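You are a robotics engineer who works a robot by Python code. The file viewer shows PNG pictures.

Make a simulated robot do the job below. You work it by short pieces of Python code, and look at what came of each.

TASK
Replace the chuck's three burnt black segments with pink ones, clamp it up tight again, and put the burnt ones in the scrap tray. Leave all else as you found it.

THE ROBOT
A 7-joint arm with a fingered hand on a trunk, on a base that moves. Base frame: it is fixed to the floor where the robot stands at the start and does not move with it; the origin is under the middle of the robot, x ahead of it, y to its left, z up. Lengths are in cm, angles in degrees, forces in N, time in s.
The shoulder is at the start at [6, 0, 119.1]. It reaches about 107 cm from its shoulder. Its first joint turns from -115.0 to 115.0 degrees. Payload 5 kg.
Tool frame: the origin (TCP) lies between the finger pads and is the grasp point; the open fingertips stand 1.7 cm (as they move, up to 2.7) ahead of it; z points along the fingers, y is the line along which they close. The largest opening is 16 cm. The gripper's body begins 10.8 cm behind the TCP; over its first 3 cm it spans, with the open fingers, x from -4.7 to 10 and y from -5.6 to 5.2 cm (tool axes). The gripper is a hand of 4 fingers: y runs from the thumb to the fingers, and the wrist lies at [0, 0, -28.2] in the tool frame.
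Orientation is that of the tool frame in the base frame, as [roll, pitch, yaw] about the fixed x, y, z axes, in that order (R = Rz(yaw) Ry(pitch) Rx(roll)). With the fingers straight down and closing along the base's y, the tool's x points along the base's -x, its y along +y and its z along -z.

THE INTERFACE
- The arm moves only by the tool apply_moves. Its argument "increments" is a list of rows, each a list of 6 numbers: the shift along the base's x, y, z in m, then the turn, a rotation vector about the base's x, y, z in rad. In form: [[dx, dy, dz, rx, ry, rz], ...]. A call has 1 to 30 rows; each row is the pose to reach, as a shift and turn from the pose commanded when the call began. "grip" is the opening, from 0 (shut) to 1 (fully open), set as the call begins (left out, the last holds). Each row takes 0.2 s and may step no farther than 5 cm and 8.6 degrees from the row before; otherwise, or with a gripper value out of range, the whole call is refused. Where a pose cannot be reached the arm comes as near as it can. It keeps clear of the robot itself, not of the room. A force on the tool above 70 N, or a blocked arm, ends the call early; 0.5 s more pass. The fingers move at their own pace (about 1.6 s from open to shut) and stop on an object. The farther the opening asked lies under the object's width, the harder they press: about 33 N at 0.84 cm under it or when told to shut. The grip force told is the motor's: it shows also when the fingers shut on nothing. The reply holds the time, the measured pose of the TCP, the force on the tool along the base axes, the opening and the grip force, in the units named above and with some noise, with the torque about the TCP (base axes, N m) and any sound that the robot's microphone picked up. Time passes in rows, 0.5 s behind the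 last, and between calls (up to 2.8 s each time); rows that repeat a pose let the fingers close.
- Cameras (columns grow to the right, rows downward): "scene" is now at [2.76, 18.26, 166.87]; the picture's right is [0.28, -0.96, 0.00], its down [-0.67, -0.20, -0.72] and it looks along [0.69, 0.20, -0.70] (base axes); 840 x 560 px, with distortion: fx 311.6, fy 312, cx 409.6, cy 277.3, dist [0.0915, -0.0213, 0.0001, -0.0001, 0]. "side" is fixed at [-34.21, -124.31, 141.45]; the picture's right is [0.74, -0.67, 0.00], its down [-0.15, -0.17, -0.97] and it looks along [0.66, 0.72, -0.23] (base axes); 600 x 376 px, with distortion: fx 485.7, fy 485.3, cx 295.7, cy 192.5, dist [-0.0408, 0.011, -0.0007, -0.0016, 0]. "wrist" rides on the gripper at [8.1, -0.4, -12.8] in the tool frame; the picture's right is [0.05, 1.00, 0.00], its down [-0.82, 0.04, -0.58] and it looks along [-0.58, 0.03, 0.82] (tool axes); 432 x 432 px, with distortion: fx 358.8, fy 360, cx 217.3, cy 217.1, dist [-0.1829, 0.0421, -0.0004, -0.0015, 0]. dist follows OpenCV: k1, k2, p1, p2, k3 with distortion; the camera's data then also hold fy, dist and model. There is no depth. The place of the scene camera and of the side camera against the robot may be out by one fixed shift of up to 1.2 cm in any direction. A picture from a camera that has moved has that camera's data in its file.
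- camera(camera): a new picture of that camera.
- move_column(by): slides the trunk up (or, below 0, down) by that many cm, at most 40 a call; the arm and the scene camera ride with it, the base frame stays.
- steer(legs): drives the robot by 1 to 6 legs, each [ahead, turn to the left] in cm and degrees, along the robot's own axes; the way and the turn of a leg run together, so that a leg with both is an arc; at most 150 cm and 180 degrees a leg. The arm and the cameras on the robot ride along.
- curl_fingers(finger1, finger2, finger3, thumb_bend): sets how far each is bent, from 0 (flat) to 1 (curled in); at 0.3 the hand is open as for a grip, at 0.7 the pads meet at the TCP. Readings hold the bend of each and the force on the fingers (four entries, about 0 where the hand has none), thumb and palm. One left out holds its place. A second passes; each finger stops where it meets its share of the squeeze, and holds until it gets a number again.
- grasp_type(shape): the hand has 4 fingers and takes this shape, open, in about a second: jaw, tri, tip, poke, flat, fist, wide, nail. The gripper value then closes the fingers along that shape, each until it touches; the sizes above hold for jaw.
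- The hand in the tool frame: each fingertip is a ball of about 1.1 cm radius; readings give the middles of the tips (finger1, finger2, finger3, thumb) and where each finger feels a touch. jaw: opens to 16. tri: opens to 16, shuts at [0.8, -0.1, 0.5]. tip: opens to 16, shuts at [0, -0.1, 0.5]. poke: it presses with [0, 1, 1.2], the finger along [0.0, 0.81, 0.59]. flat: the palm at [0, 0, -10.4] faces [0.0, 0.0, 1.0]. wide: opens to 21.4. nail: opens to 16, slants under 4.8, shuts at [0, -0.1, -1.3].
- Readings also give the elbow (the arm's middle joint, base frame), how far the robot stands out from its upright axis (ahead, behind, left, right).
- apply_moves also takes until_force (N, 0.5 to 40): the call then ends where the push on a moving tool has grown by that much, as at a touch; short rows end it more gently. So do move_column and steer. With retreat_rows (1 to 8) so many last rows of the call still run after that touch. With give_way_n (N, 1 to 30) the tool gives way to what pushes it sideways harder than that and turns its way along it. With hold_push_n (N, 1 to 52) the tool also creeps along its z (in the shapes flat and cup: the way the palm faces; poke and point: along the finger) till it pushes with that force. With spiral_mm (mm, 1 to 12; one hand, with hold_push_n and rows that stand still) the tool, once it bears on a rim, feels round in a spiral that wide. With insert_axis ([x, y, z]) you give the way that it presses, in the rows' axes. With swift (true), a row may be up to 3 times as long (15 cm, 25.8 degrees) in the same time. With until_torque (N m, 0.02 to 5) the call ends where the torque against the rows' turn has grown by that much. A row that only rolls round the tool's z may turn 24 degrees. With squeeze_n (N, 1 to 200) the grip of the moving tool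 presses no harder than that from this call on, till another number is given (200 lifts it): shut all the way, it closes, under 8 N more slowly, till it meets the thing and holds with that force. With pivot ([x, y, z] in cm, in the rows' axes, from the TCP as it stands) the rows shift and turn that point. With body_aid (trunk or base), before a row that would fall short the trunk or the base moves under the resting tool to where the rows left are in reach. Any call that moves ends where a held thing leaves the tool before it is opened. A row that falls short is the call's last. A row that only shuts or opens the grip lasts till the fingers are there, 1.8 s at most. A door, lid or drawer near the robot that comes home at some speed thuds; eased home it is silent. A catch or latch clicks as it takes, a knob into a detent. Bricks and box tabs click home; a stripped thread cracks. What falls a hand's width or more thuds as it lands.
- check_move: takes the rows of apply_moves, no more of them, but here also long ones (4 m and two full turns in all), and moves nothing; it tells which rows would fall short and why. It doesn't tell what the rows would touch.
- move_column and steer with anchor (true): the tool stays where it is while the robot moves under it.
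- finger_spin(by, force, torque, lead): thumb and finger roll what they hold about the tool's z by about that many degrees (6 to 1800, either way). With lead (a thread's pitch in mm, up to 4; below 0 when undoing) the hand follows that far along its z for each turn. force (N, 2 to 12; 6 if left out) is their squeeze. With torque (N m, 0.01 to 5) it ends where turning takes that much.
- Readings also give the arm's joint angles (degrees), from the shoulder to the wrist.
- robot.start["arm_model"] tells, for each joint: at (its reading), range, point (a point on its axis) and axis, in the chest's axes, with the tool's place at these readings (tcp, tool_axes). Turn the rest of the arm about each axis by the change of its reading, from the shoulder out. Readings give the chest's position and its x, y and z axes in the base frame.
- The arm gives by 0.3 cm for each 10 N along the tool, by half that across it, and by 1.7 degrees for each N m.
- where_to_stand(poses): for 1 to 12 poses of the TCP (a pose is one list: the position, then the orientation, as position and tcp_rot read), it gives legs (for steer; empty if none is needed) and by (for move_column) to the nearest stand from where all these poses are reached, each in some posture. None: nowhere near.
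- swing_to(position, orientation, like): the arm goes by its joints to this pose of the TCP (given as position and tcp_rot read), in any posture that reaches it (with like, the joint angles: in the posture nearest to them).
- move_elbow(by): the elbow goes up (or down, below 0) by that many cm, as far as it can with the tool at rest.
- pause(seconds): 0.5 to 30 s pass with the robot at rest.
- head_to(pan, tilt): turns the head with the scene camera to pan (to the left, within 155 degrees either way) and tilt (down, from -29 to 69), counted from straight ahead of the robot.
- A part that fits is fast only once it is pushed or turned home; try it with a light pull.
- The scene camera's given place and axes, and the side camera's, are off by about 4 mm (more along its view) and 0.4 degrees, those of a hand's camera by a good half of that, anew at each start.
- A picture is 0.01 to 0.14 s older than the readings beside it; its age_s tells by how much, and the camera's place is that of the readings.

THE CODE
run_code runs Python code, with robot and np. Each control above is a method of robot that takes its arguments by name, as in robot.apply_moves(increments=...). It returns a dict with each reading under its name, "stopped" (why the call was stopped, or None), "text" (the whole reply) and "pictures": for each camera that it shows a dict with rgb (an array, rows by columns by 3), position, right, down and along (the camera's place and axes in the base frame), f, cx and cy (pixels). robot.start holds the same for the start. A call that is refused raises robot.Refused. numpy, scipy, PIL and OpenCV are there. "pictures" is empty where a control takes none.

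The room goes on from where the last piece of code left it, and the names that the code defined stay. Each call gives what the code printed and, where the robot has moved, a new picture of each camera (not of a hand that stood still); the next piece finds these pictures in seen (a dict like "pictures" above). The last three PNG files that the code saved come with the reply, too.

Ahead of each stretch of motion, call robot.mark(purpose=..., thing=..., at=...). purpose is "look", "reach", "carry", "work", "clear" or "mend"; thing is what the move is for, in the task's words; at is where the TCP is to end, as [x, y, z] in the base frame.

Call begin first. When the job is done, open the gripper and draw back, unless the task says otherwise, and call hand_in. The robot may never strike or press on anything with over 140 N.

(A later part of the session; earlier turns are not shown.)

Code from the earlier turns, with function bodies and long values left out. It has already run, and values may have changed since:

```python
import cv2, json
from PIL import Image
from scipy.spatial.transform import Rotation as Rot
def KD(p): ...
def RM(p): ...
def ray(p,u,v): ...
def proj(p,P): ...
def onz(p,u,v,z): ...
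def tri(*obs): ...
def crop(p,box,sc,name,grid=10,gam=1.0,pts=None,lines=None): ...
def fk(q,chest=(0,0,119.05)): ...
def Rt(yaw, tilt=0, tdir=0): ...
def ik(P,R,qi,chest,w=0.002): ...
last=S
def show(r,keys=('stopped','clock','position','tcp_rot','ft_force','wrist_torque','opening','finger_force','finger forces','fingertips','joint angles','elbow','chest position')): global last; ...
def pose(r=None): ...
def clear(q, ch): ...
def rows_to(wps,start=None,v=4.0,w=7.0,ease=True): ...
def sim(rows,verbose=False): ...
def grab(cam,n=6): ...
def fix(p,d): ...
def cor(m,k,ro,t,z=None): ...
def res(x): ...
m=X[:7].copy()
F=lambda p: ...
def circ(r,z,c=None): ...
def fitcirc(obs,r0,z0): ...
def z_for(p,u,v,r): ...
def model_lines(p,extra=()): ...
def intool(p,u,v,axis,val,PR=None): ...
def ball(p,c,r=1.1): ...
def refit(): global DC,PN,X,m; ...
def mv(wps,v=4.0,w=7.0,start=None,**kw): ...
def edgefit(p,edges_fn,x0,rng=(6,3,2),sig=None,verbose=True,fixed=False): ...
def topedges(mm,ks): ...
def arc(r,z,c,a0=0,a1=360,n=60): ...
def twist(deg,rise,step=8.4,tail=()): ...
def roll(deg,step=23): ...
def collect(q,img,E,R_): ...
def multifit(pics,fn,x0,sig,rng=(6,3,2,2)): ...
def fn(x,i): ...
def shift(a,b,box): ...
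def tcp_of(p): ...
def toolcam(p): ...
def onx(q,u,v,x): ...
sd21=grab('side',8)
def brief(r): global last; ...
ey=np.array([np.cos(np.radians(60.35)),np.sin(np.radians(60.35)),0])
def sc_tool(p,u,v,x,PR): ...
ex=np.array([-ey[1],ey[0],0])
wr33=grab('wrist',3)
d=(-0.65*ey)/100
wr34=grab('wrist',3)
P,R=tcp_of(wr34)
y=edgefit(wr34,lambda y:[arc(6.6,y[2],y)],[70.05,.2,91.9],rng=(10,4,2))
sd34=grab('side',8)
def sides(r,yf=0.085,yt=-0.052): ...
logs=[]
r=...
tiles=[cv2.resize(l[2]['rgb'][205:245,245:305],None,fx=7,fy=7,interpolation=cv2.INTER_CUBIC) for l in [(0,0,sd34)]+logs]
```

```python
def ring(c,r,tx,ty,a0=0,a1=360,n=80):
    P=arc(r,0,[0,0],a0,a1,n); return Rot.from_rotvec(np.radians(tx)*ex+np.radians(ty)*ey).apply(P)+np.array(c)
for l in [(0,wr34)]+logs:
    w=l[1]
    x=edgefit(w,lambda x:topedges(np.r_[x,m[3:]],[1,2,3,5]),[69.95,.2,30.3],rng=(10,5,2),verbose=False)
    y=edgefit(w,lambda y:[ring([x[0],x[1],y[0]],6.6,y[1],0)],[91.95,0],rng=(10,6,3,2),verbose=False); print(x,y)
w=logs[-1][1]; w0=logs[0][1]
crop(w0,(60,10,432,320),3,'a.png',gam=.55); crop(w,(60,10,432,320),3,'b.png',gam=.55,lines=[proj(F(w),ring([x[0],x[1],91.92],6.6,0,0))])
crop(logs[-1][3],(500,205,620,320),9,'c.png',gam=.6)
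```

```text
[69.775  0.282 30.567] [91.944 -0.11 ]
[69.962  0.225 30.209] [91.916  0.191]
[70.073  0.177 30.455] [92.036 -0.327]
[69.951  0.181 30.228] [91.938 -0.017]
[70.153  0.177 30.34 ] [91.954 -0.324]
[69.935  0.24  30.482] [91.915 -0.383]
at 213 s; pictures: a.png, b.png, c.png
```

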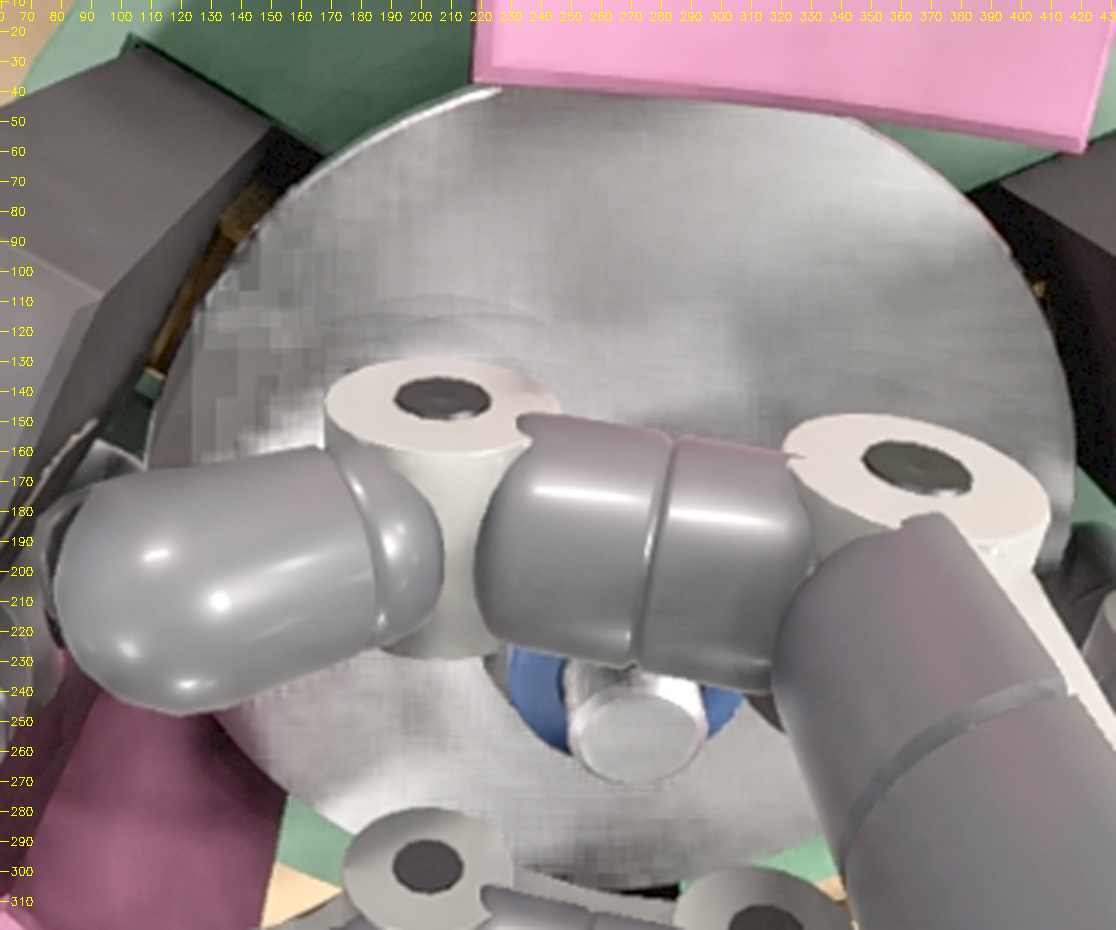

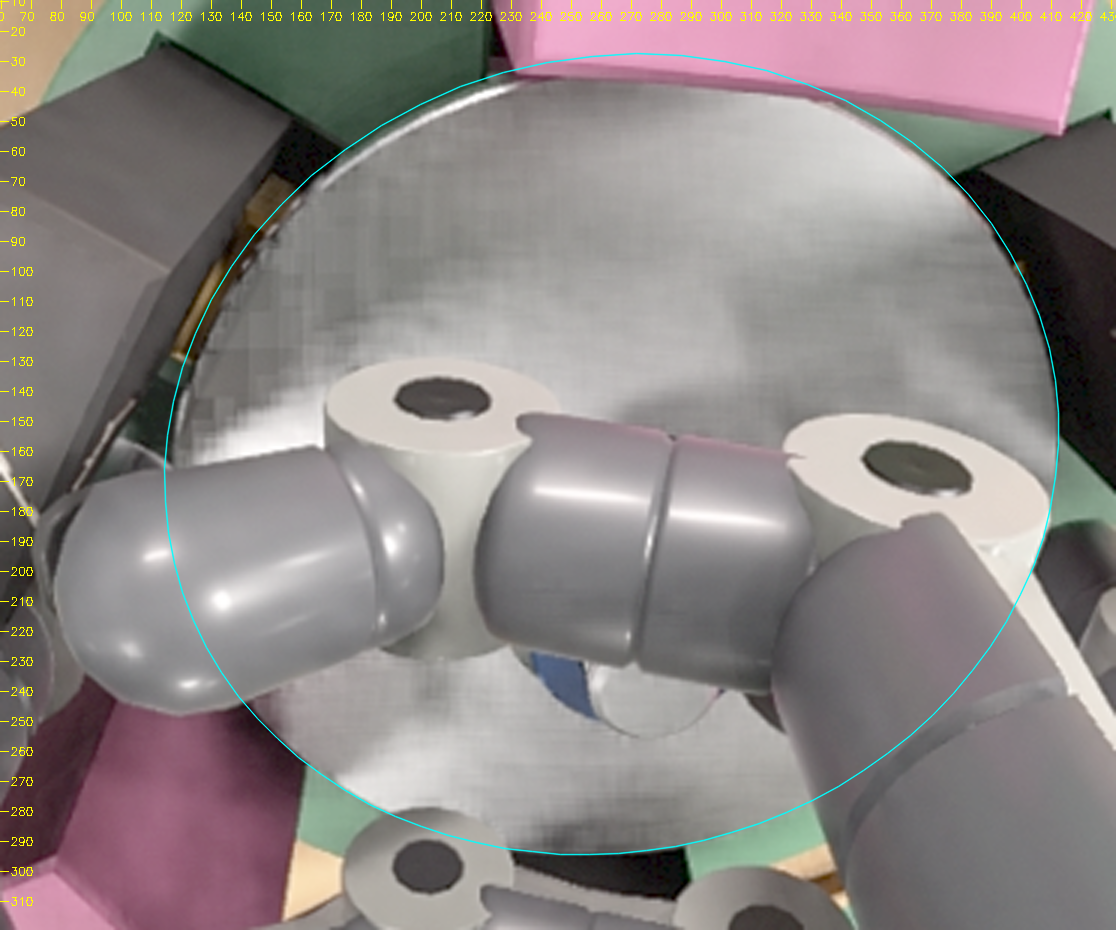

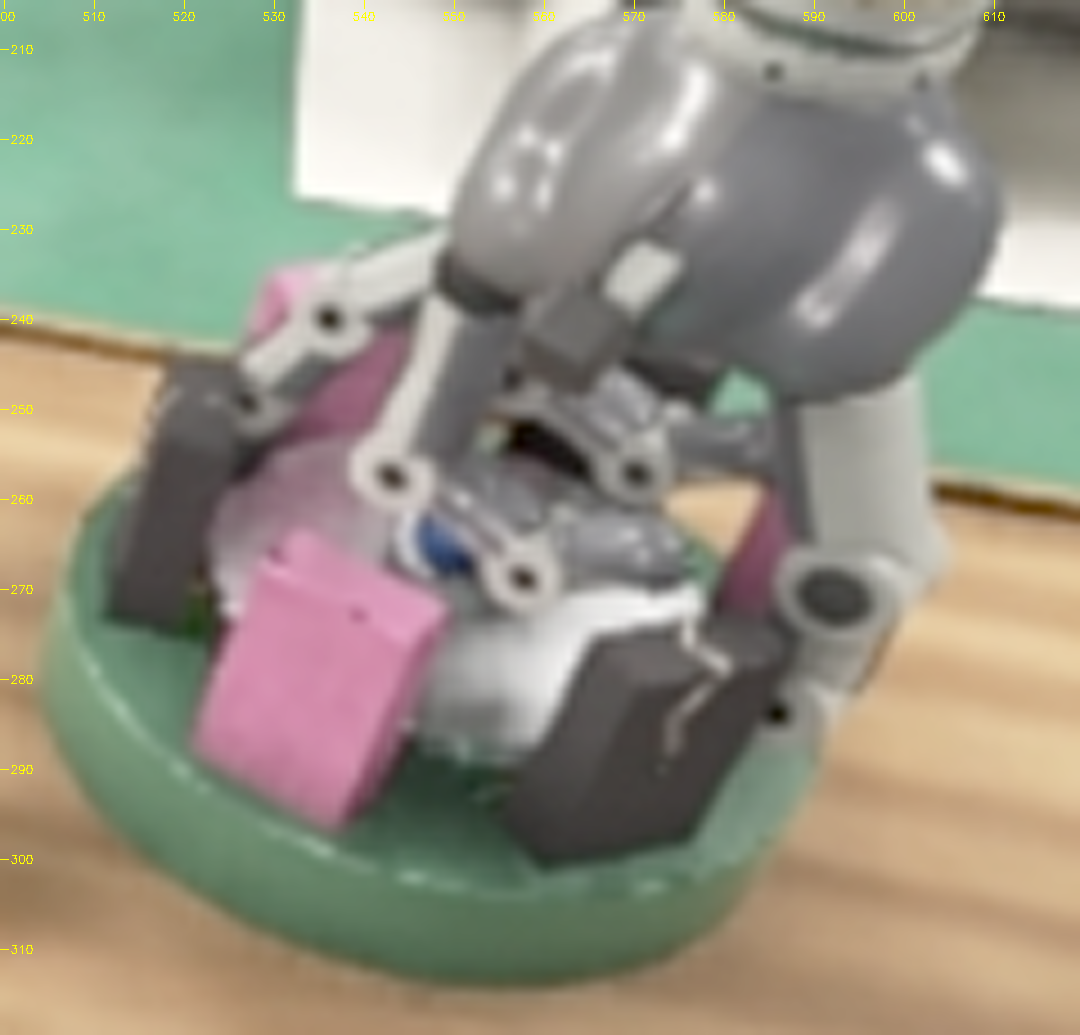

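```python
robot.mark(purpose='mend',thing="the clamp disc (back to the hub, with the idle fingers held flat)",at=[70.05,0.2,100.5])
r=brief(robot.curl_fingers(finger2=0.25,thumb_bend=0.36))
d=(0.55*ey)/100
rows=[[d[0]*t,d[1]*t,z/100,0,0,0] for t,z in ((.6,.3),(1,1),(1,2.2),(1,3.8),(1,5.4),(1,6.8))]+[[d[0]*2,d[1]*2,.078,0,0,0],[d[0]*3.6,d[1]*3.6,.082,0,0,0]]
r=brief(robot.apply_moves(increments=rows,until_force=6))
if not r['stopped']:
    r=show(robot.grasp_type(shape='tip'))
    r=show(robot.apply_moves(increments=[[0,0,0,0,0,0]]*6,grip=0.3))
wr35=grab('wrist',3); P,R=tcp_of(wr35); print(P)
y=edgefit(wr35,lambda y:[arc(6.6,y[2],y)],[70.05,.2,91.9],rng=(10,4,2)); print(R.T@(y-P))
x=edgefit(wr35,lambda x:topedges(np.r_[x,m[3:]],range(6)),[y[0],y[1],30.3],rng=(10,5,2))
```

```text
None [69.13, -1.49, 92.56] [179.9, 0.0, 150.3] F [-0.96, -1.15, 0.6] T [-0.01, -0.02, 0.02] open 6.71 [0.1, 0.0, 0.0, 0.0, 0.1] [0.07, 9.76, 0.3] [0.01, -7.69, 0.27] idle -2.64 -2.52 []
None [70.16, 0.2, 100.63] [-180.0, 0.0, 150.3] F [0.3, 0.1, 0.9] T [0.0, 0.01, 0.0] open 6.71 [0.0, 0.1, 0.0, 0.0, 0.0] [-0.03, 9.73, 0.29] [0.01, -7.69, 0.27] idle -2.64 -2.52 []
stopped: None | clock: 219.1 | position: [70.16, 0.19, 100.65] | tcp_rot: [179.9, 0.0, 150.3] | ft_force: [-0.4, 0.4, 0.3] | wrist_torque: [0.03, 0.02, 0.02] | opening: 15.88 | finger_force: 0.1 | finger forces: [0.1, 0.1, 0.0, 0.0, 0.1, 0.0] | fingertips: [[2.92, 12.25, -1.33], [0.05, 9.06, 0.6], [-2.97, 12.3, -1.41], [0.07, -9.25, 0.44]] | joint angles: [2.8, 33.6, 5.1, 62.5, -34.1, 101.1, -89.9] | elbow: [30.69, -0.91, 129.16] | chest position: [-0.06, -0.0, 99.1]
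stopped: None | clock: 222.5 | position: [70.16, 0.19, 100.65] | tcp_rot: [-180.0, 0.0, 150.3] | ft_force: [0.1, 0.9, -0.2] | wrist_torque: [0.01, 0.02, 0.0] | opening: 4.76 | finger_force: 0.0 | finger forces: [0.1, 0.1, 0.0, 0.0, 0.1, 0.0] | fingertips: [[2.92, 12.46, -1.53], [0.01, 3.43, 0.73], [-2.97, 12.2, -1.22], [-0.06, -3.67, 0.43]] | joint angles: [2.8, 33.6, 5.1, 62.5, -34.1, 101.1, -89.9] | elbow: [30.73, -0.94, 129.1] | chest position: [-0.06, -0.0, 99.1]
   >> ['mean force: [0.04, -0.12, -0.01]', "joints allow a turn about the tool's z of: [340.0, -90.0]"]
[ 70.235   0.318 100.618]
edgefit [70.189  0.428 91.845] n 50 / 59 med 0.26
[0.103 0.071 8.773]
edgefit [70.134  0.436 30.438] n 113 / 192 med 0.47
at 223 s; pictures: scene, wrist, side
```

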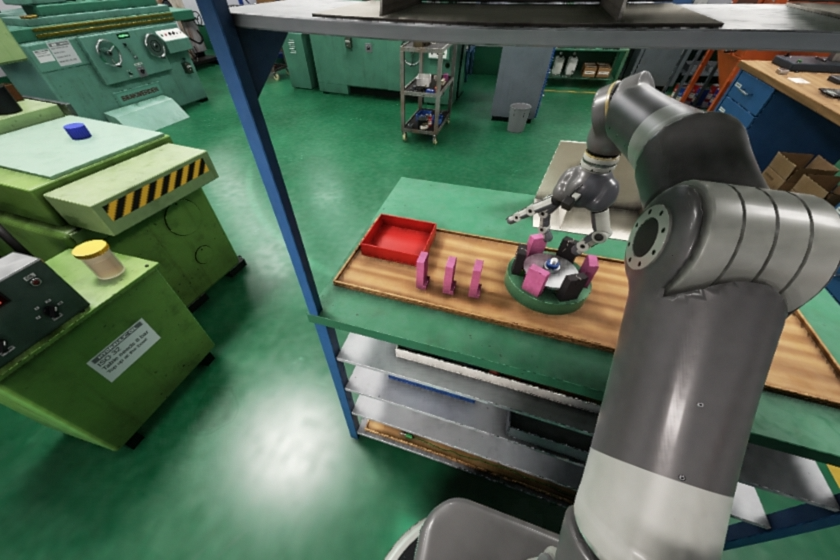

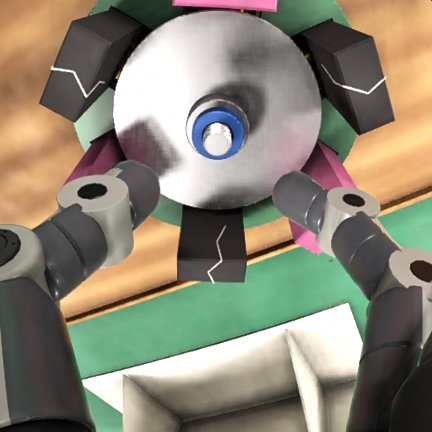

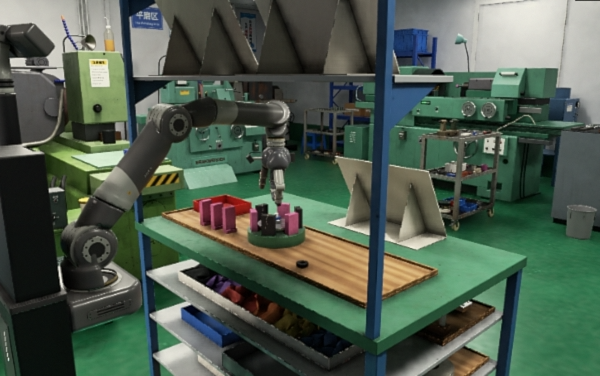

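```python
robot.mark(purpose='reach',thing="the chuck's clamp disc (by its hub)",at=[70.1,0.28,93.6])
d=(0.07*ex+0.06*ey)/100; a=-ex*np.radians(0.35)
r=brief(robot.apply_moves(increments=[[d[0]*t,d[1]*t,-z/100,*(a*t)] for t,z in ((.3,.8),(.7,2.2),(1,3.8),(1,5.2),(1,6.1),(1,6.55),(1,6.8),(1,7.0),(1,7.15),(1,7.3))],until_force=4))
wr36=grab('wrist',3); P,R=tcp_of(wr36); print(P)
y=edgefit(wr36,lambda y:[arc(6.6,y[2],y)],[70.1,.3,91.9],rng=(10,4,2)); print(R.T@(y-P))
r=brief(robot.apply_moves(increments=[[0,0,-.0015,0,0,0]]*2,grip=0.185)); print(r['finger_force'])
r=brief(robot.curl_fingers(finger1=0,finger3=0)); print(r['bend'],r['finger_force'])
r=brief(robot.pause(seconds=0.6)); print(r['bend'],r['finger_force'])
```

```text
None [70.11, 0.39, 93.69] [179.6, 0.0, 150.5] F [0.4, -0.4, 2.7] T [-0.03, -0.01, 0.02] open 4.76 [0.0, 0.9, 0.0, 0.2, 1.5] [0.01, 3.43, 0.73] [-0.06, -3.67, 0.43] idle 12.46 12.2 ['touch: [-, [-0.01, 3.41, 1.86], -, [0.02, -4.16, 1.94]]']
[70.194  0.324 93.65 ]
edgefit [70.249  0.334 91.984] n 48 / 59 med 0.33
[-0.039  0.026  1.666]
None [70.12, 0.4, 93.7] [179.6, 0.0, 150.3] F [-1.0, -0.8, 6.2] T [-0.07, 0.07, 0.0] open 3.45 [0.0, 2.7, 0.0, 0.0, 5.1] [-0.02, 2.82, 0.68] [-0.02, -3.11, 0.35] idle 12.46 12.09 ['touch: [-, [0.09, 2.15, 1.2], -, [0.14, -3.19, 1.57]]']
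16.1
None [70.13, 0.27, 93.59] [179.7, -0.1, 150.3] F [0.4, 0.13, 5.32] T [-0.18, 0.13, -0.02] open 14.21 [0.0, 14.0, 0.1, 0.0, 19.7] [0.0, 2.55, 0.56] [0.06, -2.89, 0.3] idle 12.46 12.42 ['touch: [-, [0.04, 1.87, 0.55], -, [0.02, -2.43, 0.93]]']
[0.01, 0.62, 0.01, 0.61] 16.9
None [70.12, 0.27, 93.59] [179.7, -0.1, 150.2] F [0.28, 0.19, 4.73] T [-0.14, 0.12, -0.01] open 14.24 [0.1, 13.8, 0.1, 0.1, 19.6] [0.0, 2.55, 0.56] [0.06, -2.89, 0.3] idle 12.46 12.42 ['touch: [-, [0.01, 1.92, 0.61], -, [-0.02, -2.42, 0.88]]']
[0.01, 0.62, 0.01, 0.61] 16.9
at 229 s; pictures: scene, wrist, side
```

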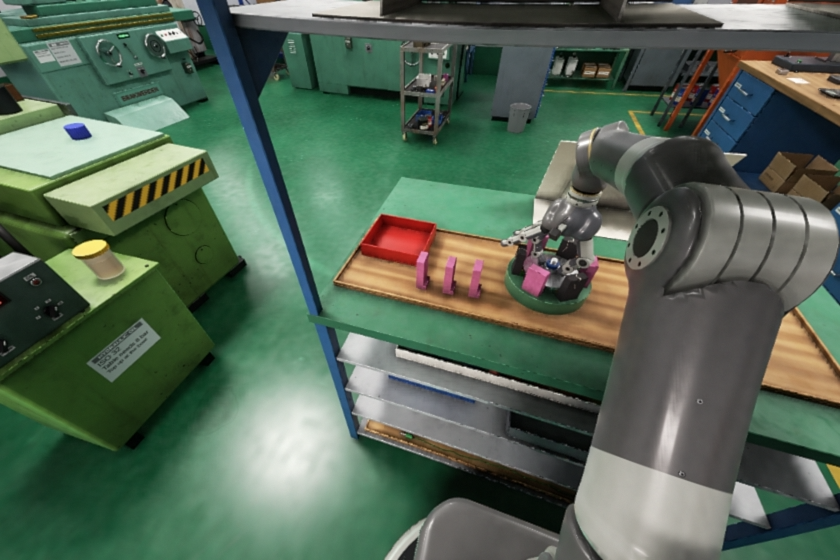

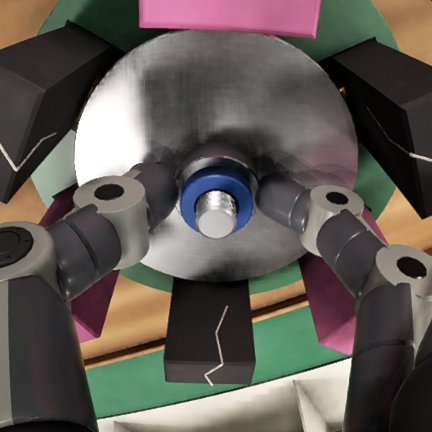

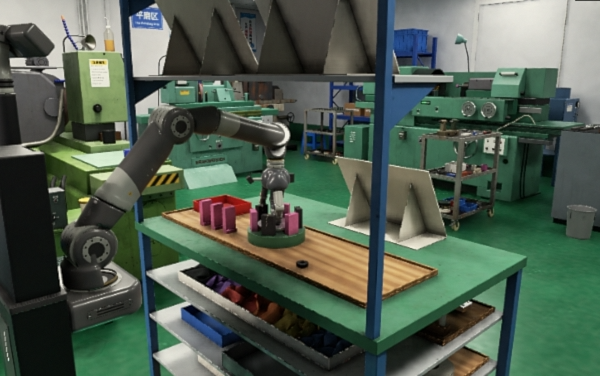

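```python
r=brief(robot.apply_moves(increments=[[0,0,0,0,0,0]]*2,grip=0.145)); print(r['finger_force'])
r=brief(robot.curl_fingers(finger1=0,finger3=0)); print(r['bend'],r['finger_force'])
```

```text
None [70.22, 0.37, 93.62] [179.7, 0.0, 150.2] F [0.49, 0.7, 4.7] T [0.12, 0.02, -0.03] open 3.39 [4.6, 27.9, 3.9, 0.1, 34.7] [-0.08, 2.51, 0.59] [0.06, -2.89, 0.3] idle 11.23 11.04 ['touch: [[2.54, 8.31, -3.16], [0.04, 1.81, 0.61], [-2.58, 8.35, -3.18], [-0.03, -2.1, 0.47]]']
33.2
None [70.18, 0.32, 93.6] [179.8, 0.0, 150.3] F [0.27, 0.63, 5.29] T [-0.07, 0.05, -0.08] open 14.27 [0.0, 29.6, 0.1, 0.0, 30.0] [0.02, 2.36, 0.47] [0.06, -2.67, 0.29] idle 12.68 12.35 ['touch: [-, [-0.02, 1.78, 0.49], -, [-0.06, -2.04, 0.38]]']
[0.0, 0.64, 0.01, 0.62] 29.8
at 231 s; pictures: scene, wrist, side
```

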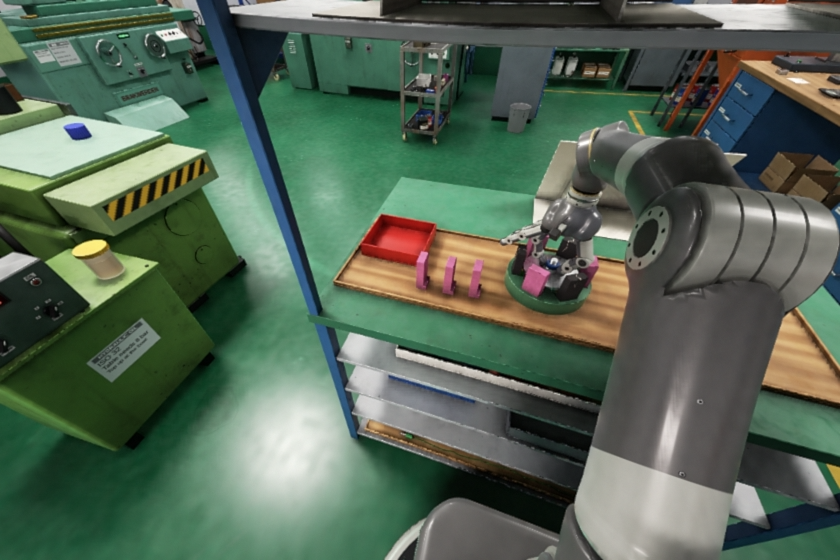

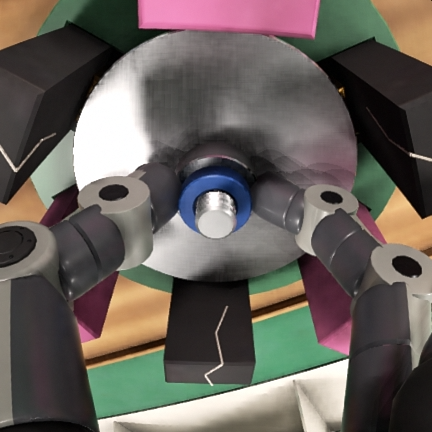

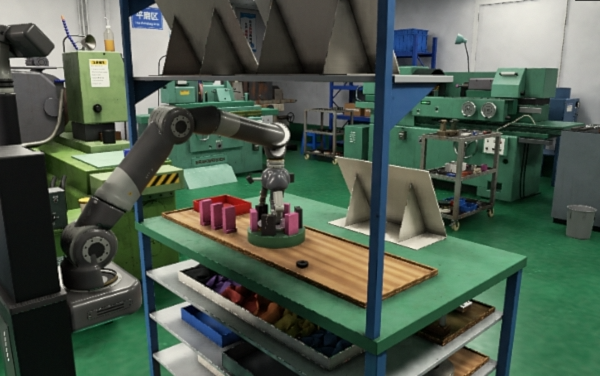

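```python
wr37=grab('wrist',3); P,R=tcp_of(wr37); y=edgefit(wr37,lambda y:[arc(6.6,y[2],y)],[70.1,.3,91.9],rng=(10,4,2)); print(P,R.T@(y-P))
robot.mark(purpose='carry',thing="the clamp disc with its spacer, off the stud",at=[70.1,0.3,102.5])
r=brief(robot.apply_moves(increments=[[0,0,z/100,0,0,0] for z in (.25,.6,1.0,1.4,1.7,1.7)]))
wr38=grab('wrist',3); P,R=tcp_of(wr38); y=edgefit(wr38,lambda y:[arc(6.6,y[2],y)],[70.1,.3,P[2]-1.7],rng=(10,4,2)); print(P,R.T@(y-P))
sd38=grab('side',8); crop(sd38,(245,175,310,250),12,'b.png',gam=.6)
sc38=grab('scene',8); crop(sc38,(500,226,606,320),10,'a.png',gam=.6)
```

```text
edgefit [70.07   0.254 91.946] n 45 / 59 med 0.31
[70.036  0.283 93.546] [-0.041 -0.014  1.6  ]
stopped in row 5: the held thing left the tool; the commanded pose is now the measured one [70.08, 0.26, 94.36] [178.7, -0.1, 150.4] F [-1.7, -0.7, -0.1] T [0.29, -0.16, 0.01] open 13.68 [0.0, 25.9, 0.1, 0.0, 24.9] [0.0, 1.92, 0.4] [-0.01, -2.19, 0.14] idle 12.39 12.54 ['touch: [-, [-0.18, 1.7, 1.55], -, [0.0, -1.59, 0.19]]']
edgefit [69.98   0.249 91.927] n 42 / 59 med 0.21
[69.976  0.351 94.284] [-0.061 -0.139  2.354]
at 232 s; pictures: scene, wrist, side, b.png, a.png
```

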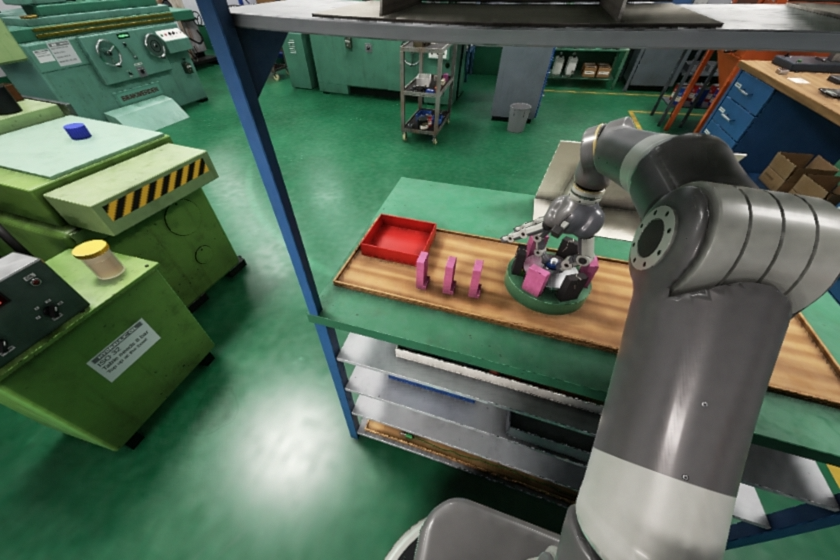

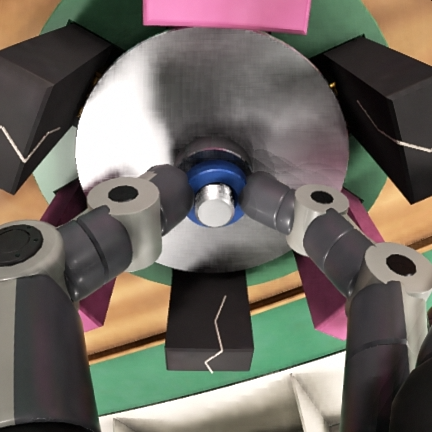

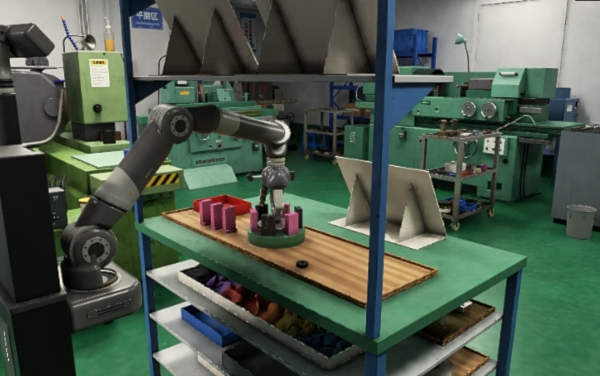

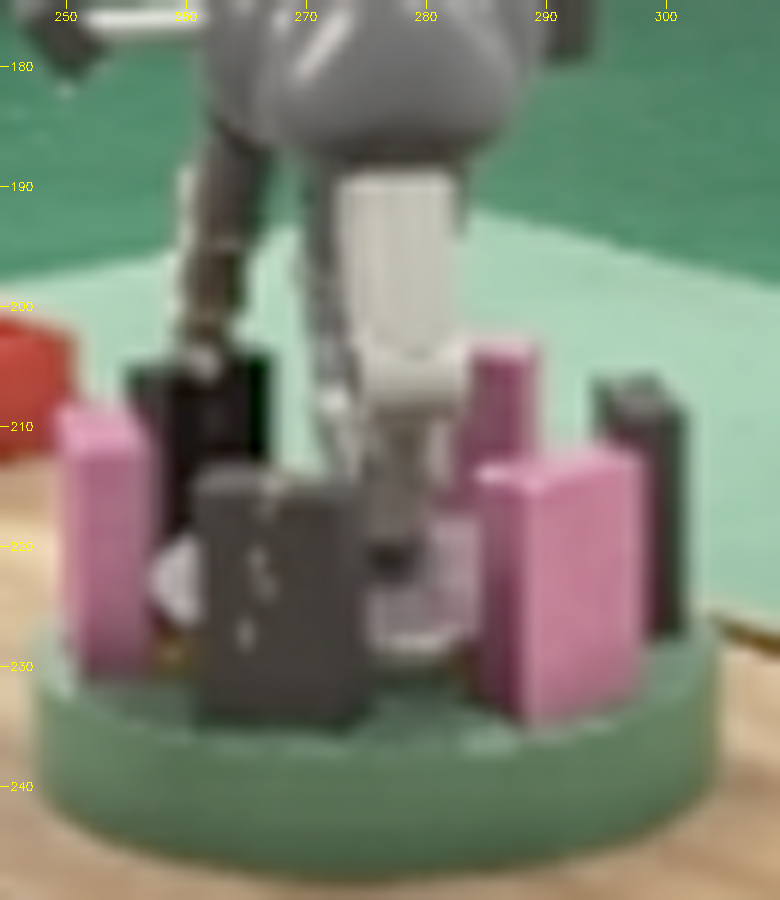

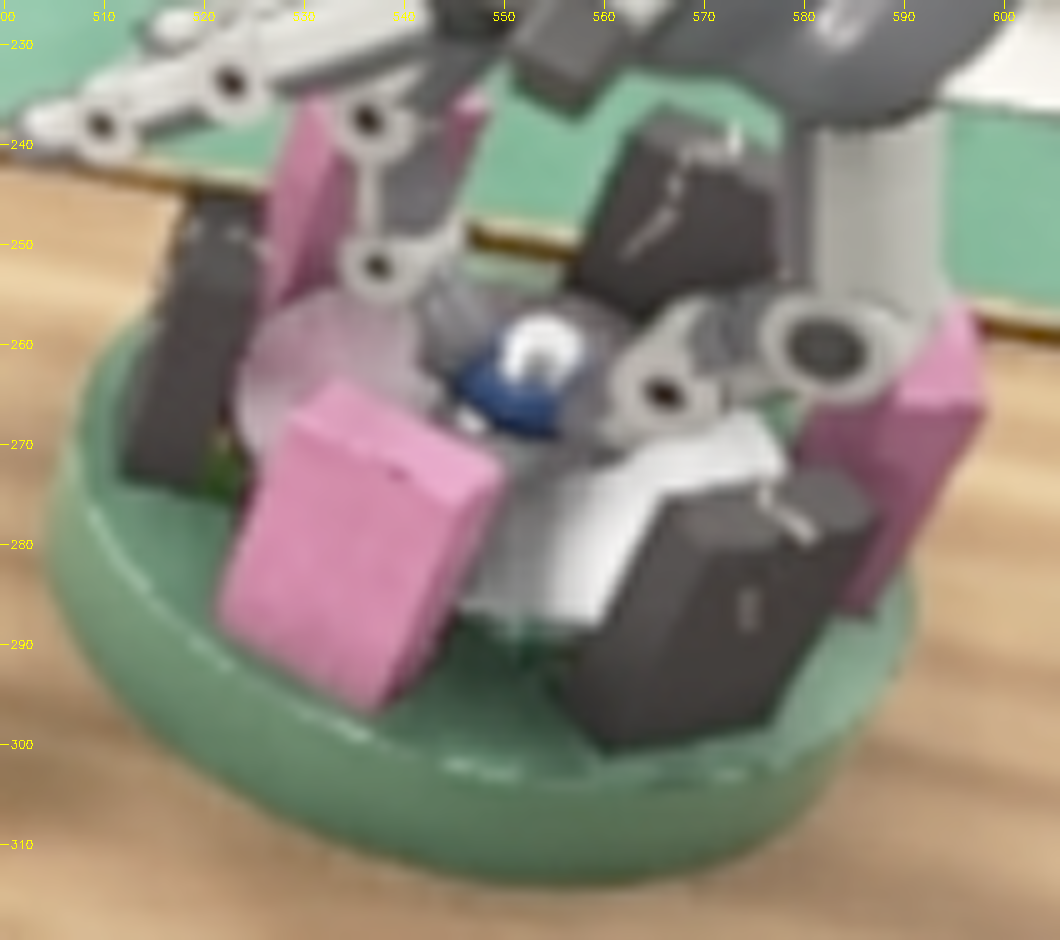

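```python
ims=[sd34]+[l[2] for l in logs]+[sd38,sd21]
tiles=[cv2.resize(s_['rgb'][214:236,252:266],None,fx=20,fy=20,interpolation=cv2.INTER_CUBIC) for s_ in ims]
im=(255*(np.vstack([np.hstack(tiles[:4]),np.hstack(tiles[4:8])])/255.)**.6).astype(np.uint8)
for yy in range(0,im.shape[0],440):
    for k in (100,180,260): im[yy+k,::6]=(255,255,0)
Image.fromarray(im).save('a.png')
for s_ in ims:
    col=s_['rgb'][216:233,259:261].astype(float).mean(1)[:,2]; print(col.round(0).astype(int))
ims=[l[3] for l in logs]+[sc38]
tiles=[cv2.resize(s_['rgb'][270:298,540:568],None,fx=14,fy=14,interpolation=cv2.INTER_CUBIC) for s_ in ims]
im=(255*(np.vstack([np.hstack(tiles[:3]),np.hstack(tiles[3:6])])/255.)**.6).astype(np.uint8)
for yy in (0,392): im[yy+250,::6]=(255,255,0)
Image.fromarray(im).save('b.png')
```

```text
[  4   3   2  15  60 100 101  94  94  82  60  23  12  20  20  29  33]
[  4   3   2  17  62 102  98  93  93  86  63  24  14  20  19  28  32]
[  4   3   1  14  62 104 101  94  94  88  65  26  10  13  15  31  30]
[  4   2   2  18  69 114 112 106 106  96  68  26   8  14  16  32  30]
[  4   4   2  16  62 102  96  90  86  83  58  20  12  20  17  23  32]
[  4   4   4  20  74 124 120 110 110 111  58  14  11  18  14  20  28]
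[  6   6   5  24  80 124 124 118 118 118  70  22  17  23  16  19  29]
[  4   4   2  18  66 110 105 100 102  88  44  18  16  21  16  30  35]
at 232 s; pictures: a.png, b.png
```

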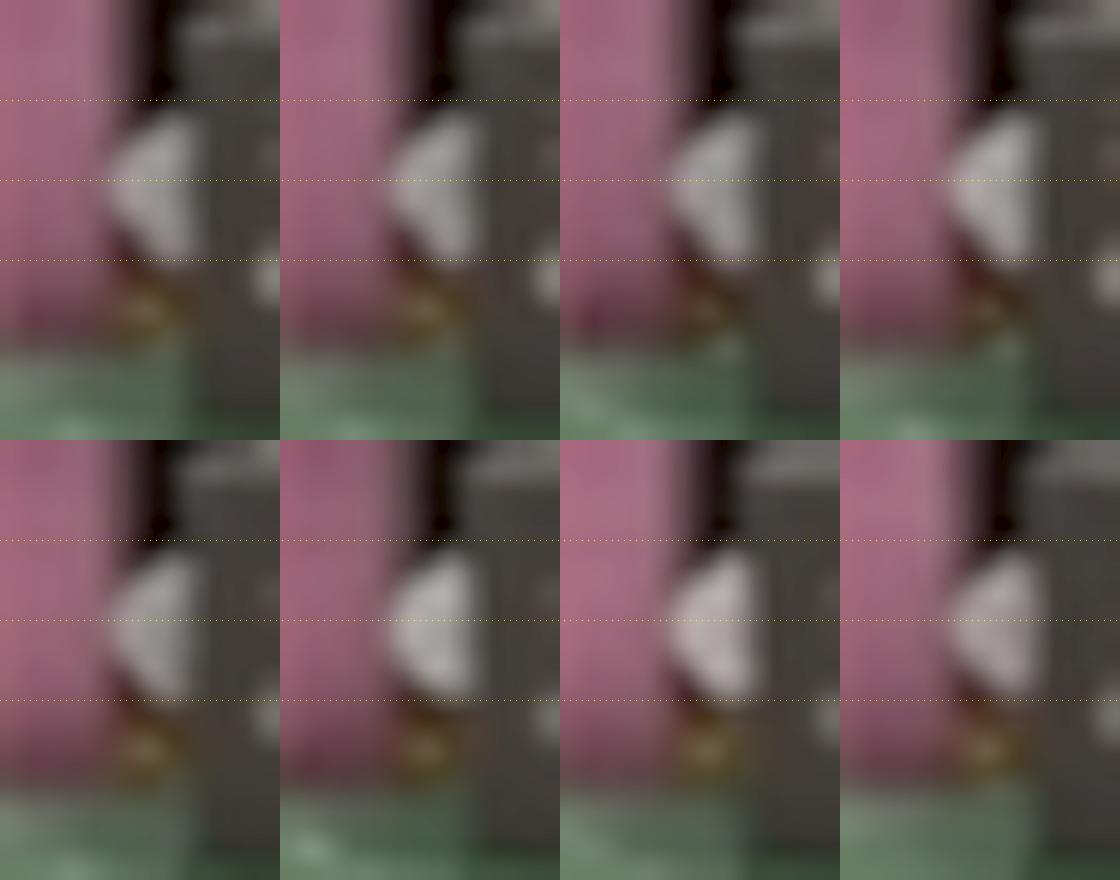

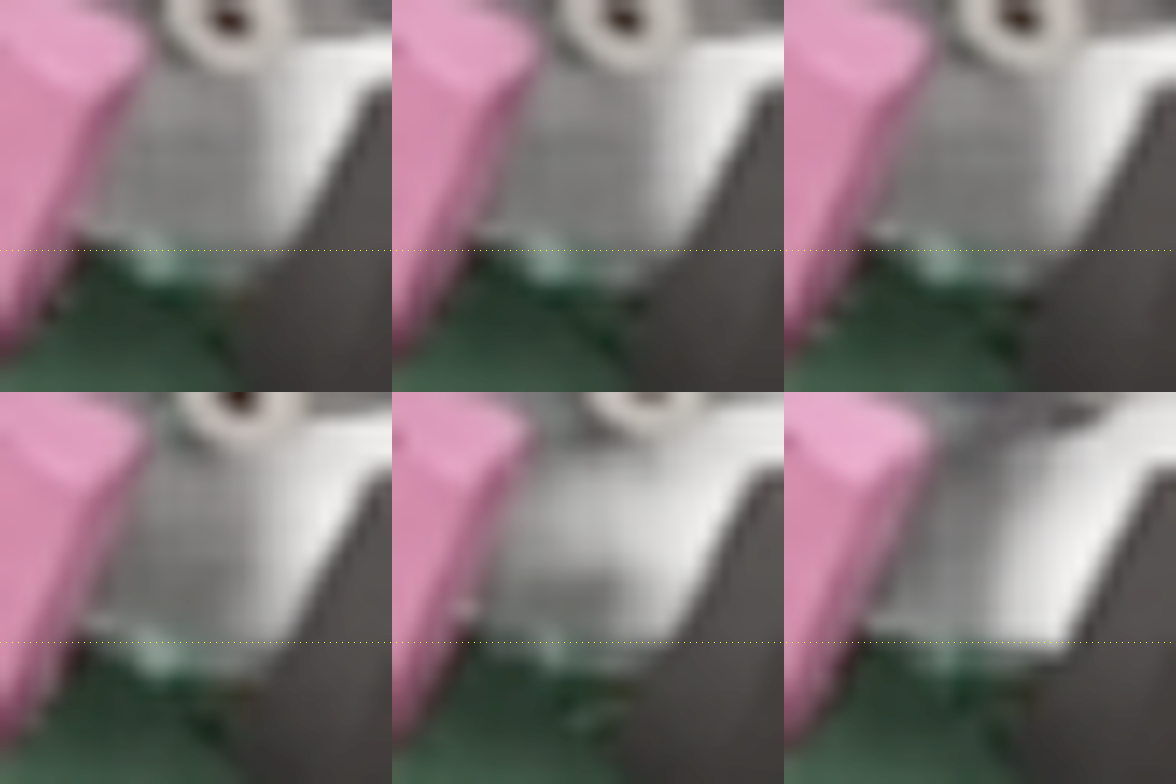

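```python
robot.mark(purpose='mend',thing="the clamp disc (pinch on its rim, preloaded)",at=[70.2,0.5,100.5])
C=np.array([70.08,0.27,0])
rows=[[0,0,0,0,0,0]]*3+rows_to([((70.08,0.27,98.0),Rt(150.35)),(C+0.3*ey+[0,0,100.5],Rt(150.35))],v=2.2)
r=brief(robot.apply_moves(increments=rows,grip=0.3))
r=brief(robot.curl_fingers(finger1=1,finger2=0.35,finger3=1,thumb_bend=0.315))
r=brief(robot.pause(seconds=4.5)); print(r['fingertips'],r['bend'])
wr39=grab('wrist',3); P,R=tcp_of(wr39); print(P)
y=edgefit(wr39,lambda y:[arc(6.6,y[2],y)],[70.05,.2,91.9],rng=(10,4,2)); print(R.T@(y-P))
x=edgefit(wr39,lambda x:topedges(np.r_[x,m[3:]],range(6)),[y[0],y[1],30.3],rng=(10,5,2)); print(R.T@(np.r_[x[:2],97]-P))
```

```text
None [70.28, 0.79, 100.53] [-179.5, -0.1, 150.3] F [0.4, -0.4, 1.0] T [-0.01, -0.03, -0.01] open 4.82 [0.0, 0.0, 0.0, 0.0, 0.1] [-0.06, 3.4, 0.59] [0.02, -3.69, 0.42] idle 12.39 12.54 []
None [70.29, 0.78, 100.51] [-179.5, -0.1, 150.4] F [0.05, -0.26, -0.08] T [-0.01, -0.03, 0.02] open 13.34 [0.1, 0.0, 0.0, 0.0, 0.1] [0.02, 7.9, 0.69] [0.02, -7.06, 0.83] idle 7.52 7.57 []
None [70.29, 0.78, 100.52] [-179.5, -0.1, 150.4] F [-0.04, 0.09, -0.01] T [0.01, -0.03, -0.01] open 6.71 [0.0, 0.0, 0.0, 0.0, 0.0] [-0.01, 8.12, 0.72] [-0.04, -9.47, 0.31] idle -2.62 -2.6 []
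[[3.06, -2.62, -3.05], [-0.01, 8.12, 0.72], [-3.03, -2.6, -4.79], [-0.04, -9.47, 0.31]] [0.91, 0.35, 0.98, 0.31]
[ 70.197   0.68  100.411]
edgefit [70.018  0.3   91.887] n 42 / 59 med 0.32
[-0.029 -0.366  8.527]
edgefit [70.014  0.343 30.54 ] n 139 / 192 med 0.43
[-0.006 -0.362  3.414]
at 241 s; pictures: scene, wrist, side
```

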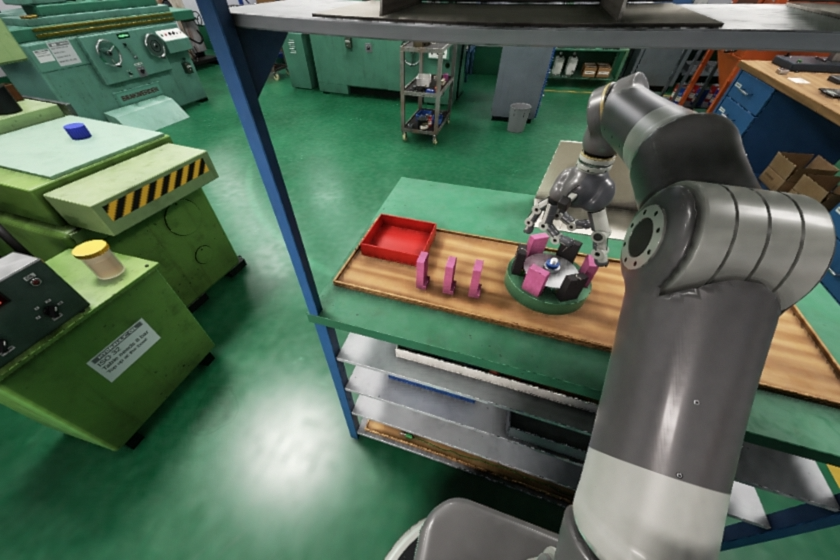

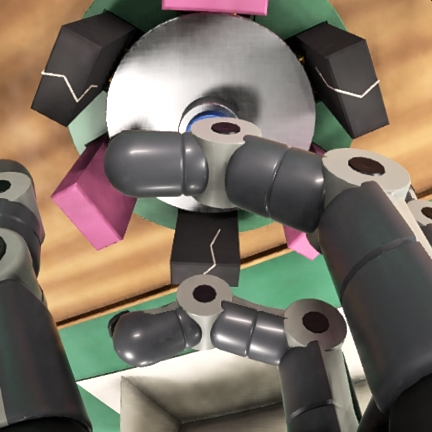

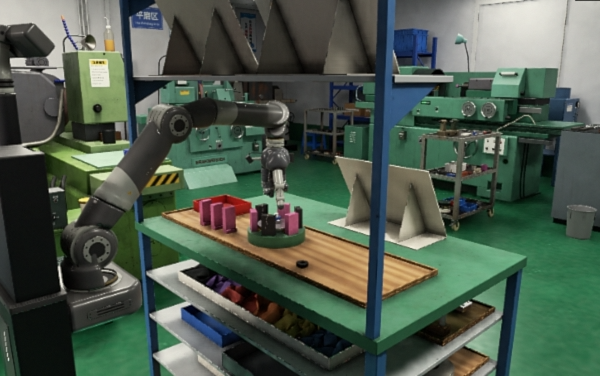

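```python
robot.mark(purpose='reach',thing="the chuck's clamp disc (by its rim)",at=[70.2,0.6,91.5])
d=(-0.10*ey-0.02*ex)/100; a=-ex*np.radians(0.8)+np.array([0,0,np.radians(.1)])
rows=[[d[0]*t,d[1]*t,-z/100,*(a*t)] for t,z in ((.5,.6),(1,1.6),(1,3),(1,4.5),(1,6),(1,7.2),(1,8),(1,8.4),(1,8.7),(1,8.95),(1,9.15))]
r=brief(robot.apply_moves(increments=rows,until_force=3.5)); print(r['fingertips'],r['bend'])
if r['position'][2]<91.9:
    r=brief(robot.curl_fingers(finger2=0.55,thumb_bend=0.6)); print(r['bend'],r['finger_force'])
    r=brief(robot.curl_fingers(thumb_bend=0.62)); print(r['bend'],r['finger_force'],sides(r,.075,-.07))
wr40=grab('wrist',3); P,R=tcp_of(wr40); print(P)
y=edgefit(wr40,lambda y:[arc(6.6,y[2],y)],[70.05,.2,91.9],rng=(10,4,2)); print(R.T@(y-P))
```

```text
stopped in row 11: the force on the tool changed by as much as was asked; the commanded pose now lies on the row's line, as far along as the tool got [70.24, 0.63, 91.36] [179.7, -0.1, 150.4] F [0.1, 0.2, 0.6] T [0.04, -0.03, 0.04] open 7.78 [0.0, 0.6, 0.0, 0.0, 0.3] [0.05, 8.13, 0.62] [0.09, -9.25, 0.34] idle -2.5 -2.53 ['touch: [-, [-0.13, 8.56, 1.68], -, -]']
[[3.02, -2.5, -5.19], [0.05, 8.13, 0.62], [-2.95, -2.53, -5.26], [0.09, -9.25, 0.34]] [1.0, 0.35, 1.0, 0.23]
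None [70.31, 0.72, 91.73] [-179.7, 0.2, 150.5] F [0.81, 1.2, 3.93] T [-0.33, 0.19, -0.02] open 7.26 [0.0, 13.7, 0.1, 0.0, 13.4] [-0.05, 6.82, 0.82] [0.0, -8.13, 0.99] idle -2.5 -2.53 ['touch: [-, [0.14, 6.37, 0.92], -, [0.01, -7.52, 0.71]]']
[1.0, 0.41, 1.0, 0.21] 13.8
None [70.43, 1.07, 91.67] [179.0, 0.1, 150.5] F [3.37, 4.09, 5.16] T [0.31, -0.18, -0.07] open 7.78 [0.0, 13.4, 0.1, 0.0, 0.1] [-0.02, 6.62, 0.83] [-0.02, -9.43, 0.32] idle -2.5 -2.53 ['touch: [-, [0.03, 6.27, 1.2], -, -]']
[1.0, 0.42, 1.0, 0.25] 7.2 (np.float64(5.0), np.float64(0.2))
[70.457  1.021 91.691]
edgefit [70.186  0.346 92.064] n 43 / 59 med 0.26
[-0.096 -0.715 -0.384]
at 248 s; pictures: scene, wrist, side
```

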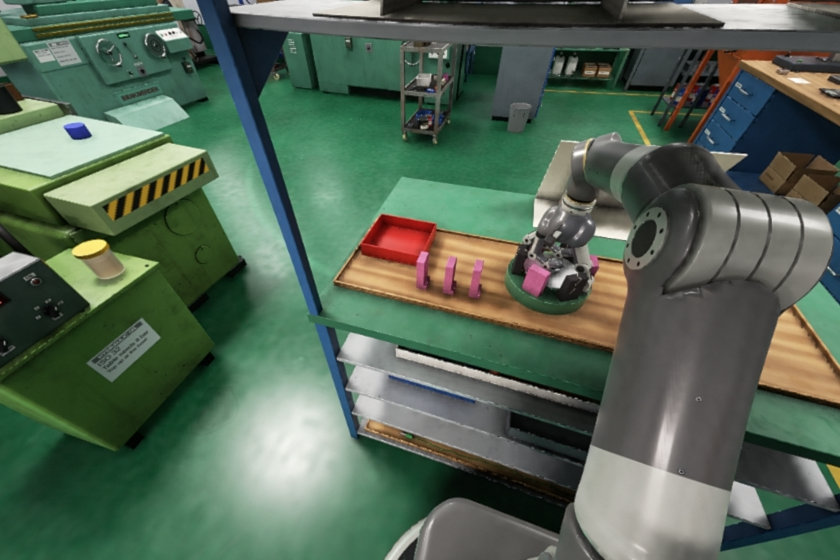

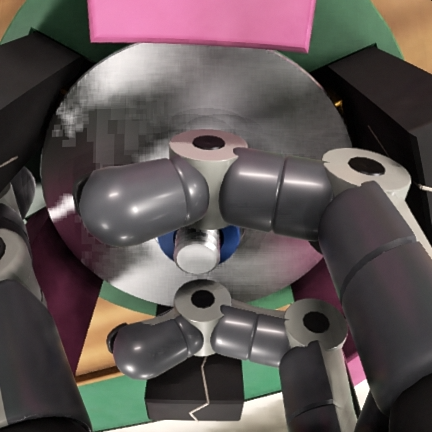

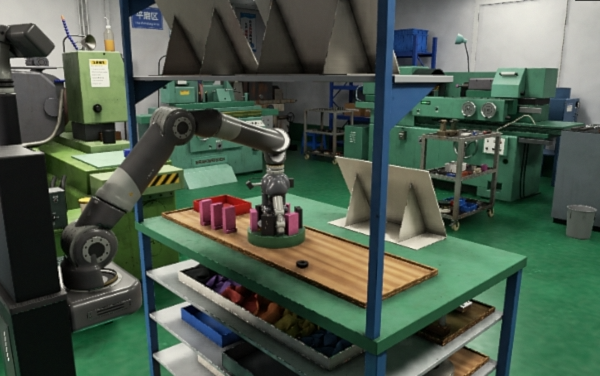

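```python
for i in range(2):
    r=brief(robot.pause(seconds=0.8)); print(r['bend'],r['finger_force'],sides(r,.065,-.075))
```

```text
None [70.43, 1.06, 91.67] [179.0, 0.1, 150.5] F [5.06, 5.76, 3.32] T [0.24, -0.11, -0.06] open 7.86 [0.1, 13.4, 0.0, 0.1, 0.1] [-0.02, 6.62, 0.83] [-0.01, -9.49, 0.1] idle -2.5 -2.53 ['touch: [-, [-0.06, 6.22, 1.21], -, -]']
[1.0, 0.42, 1.0, 0.23] 6.7 (np.float64(3.7), np.float64(-0.3))
None [70.43, 1.06, 91.67] [179.0, 0.1, 150.5] F [4.89, 5.9, 3.34] T [0.25, -0.16, -0.09] open 7.86 [0.0, 13.4, 0.0, 0.0, 0.2] [-0.02, 6.62, 0.83] [-0.01, -9.49, 0.1] idle -2.5 -2.53 ['touch: [-, [0.07, 6.21, 1.2], -, -]']
[1.0, 0.42, 1.0, 0.22] 6.7 (np.float64(3.9), np.float64(-0.6))
at 249 s; pictures: scene, wrist, side
```

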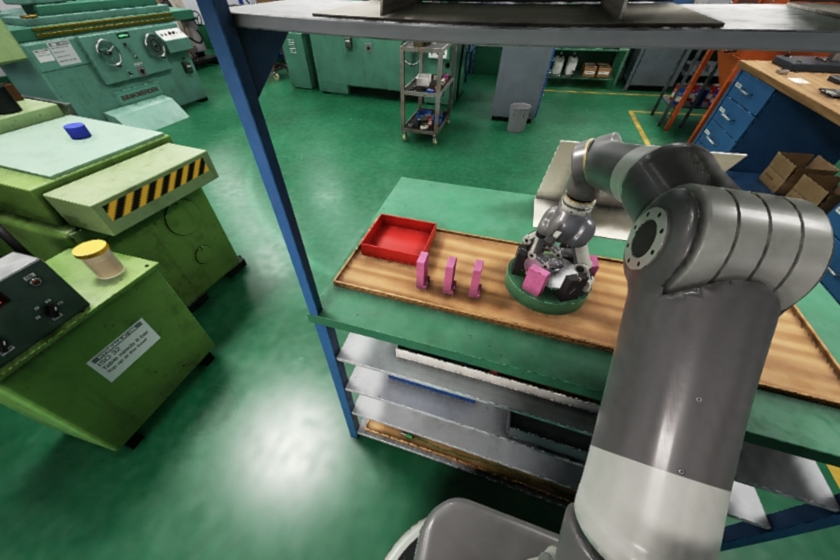

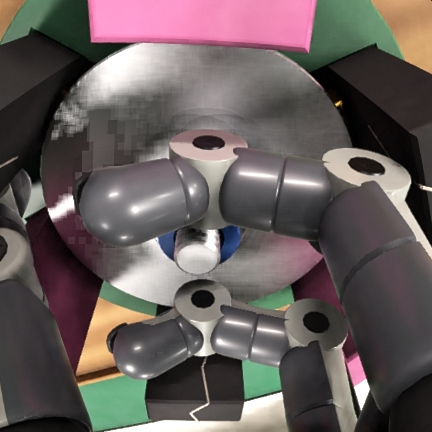

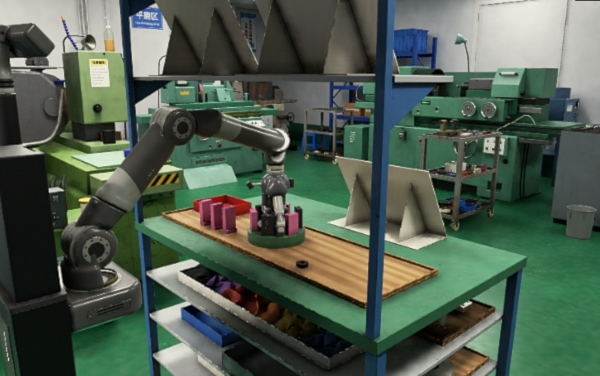

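```python
wr41=grab('wrist',4); sd41=grab('side',10); sc41=grab('scene',10)
crop(wr41,(0,100,160,400),4,'a.png',gam=.5); crop(sd41,(250,185,305,245),16,'b.png',gam=.6); crop(sc41,(505,205,620,320),9,'c.png',gam=.6)
print(last['text'])
```

```text
clock: 249.1
position: [70.43, 1.06, 91.67]
tcp_rot: [179.0, 0.1, 150.5]
ft_force: [5.3, 5.8, 3.3]
mean force: [4.89, 5.9, 3.34]
wrist_torque: [0.25, -0.16, -0.09]
opening: 7.86
finger_force: 6.7
shape: fingers
bend: [1.0, 0.42, 1.0, 0.22]
finger forces: [0.0, 13.4, 0.0, 0.0, 0.2, 0.0]
fingertips: [[3.02, -2.5, -5.19], [-0.02, 6.62, 0.83], [-2.95, -2.53, -5.26], [-0.01, -9.49, 0.1]]
touch: [-, [0.07, 6.21, 1.2], -, -]
joint angles: [3.7, 35.4, 6.5, 73.1, -27.4, 84.4, -82.3]
elbow: [31.57, -1.15, 128.2]
trunk travel left (down, up): [-60.0, 39.0]
robot x, y, heading: [0.2, 0.42, 0.1]
stands out: [76.8, 30.2, 34.5, 34.5]
chest position: [0.0, 0.02, 99.0]
chest axes: [[1.0, 0.0001, -0.0002], [-0.0001, 1.0, -0.0005], [0.0002, 0.0005, 1.0]]
head pan, tilt: [16.6, 44.3]
at 249 s; pictures: a.png, b.png, c.png
```

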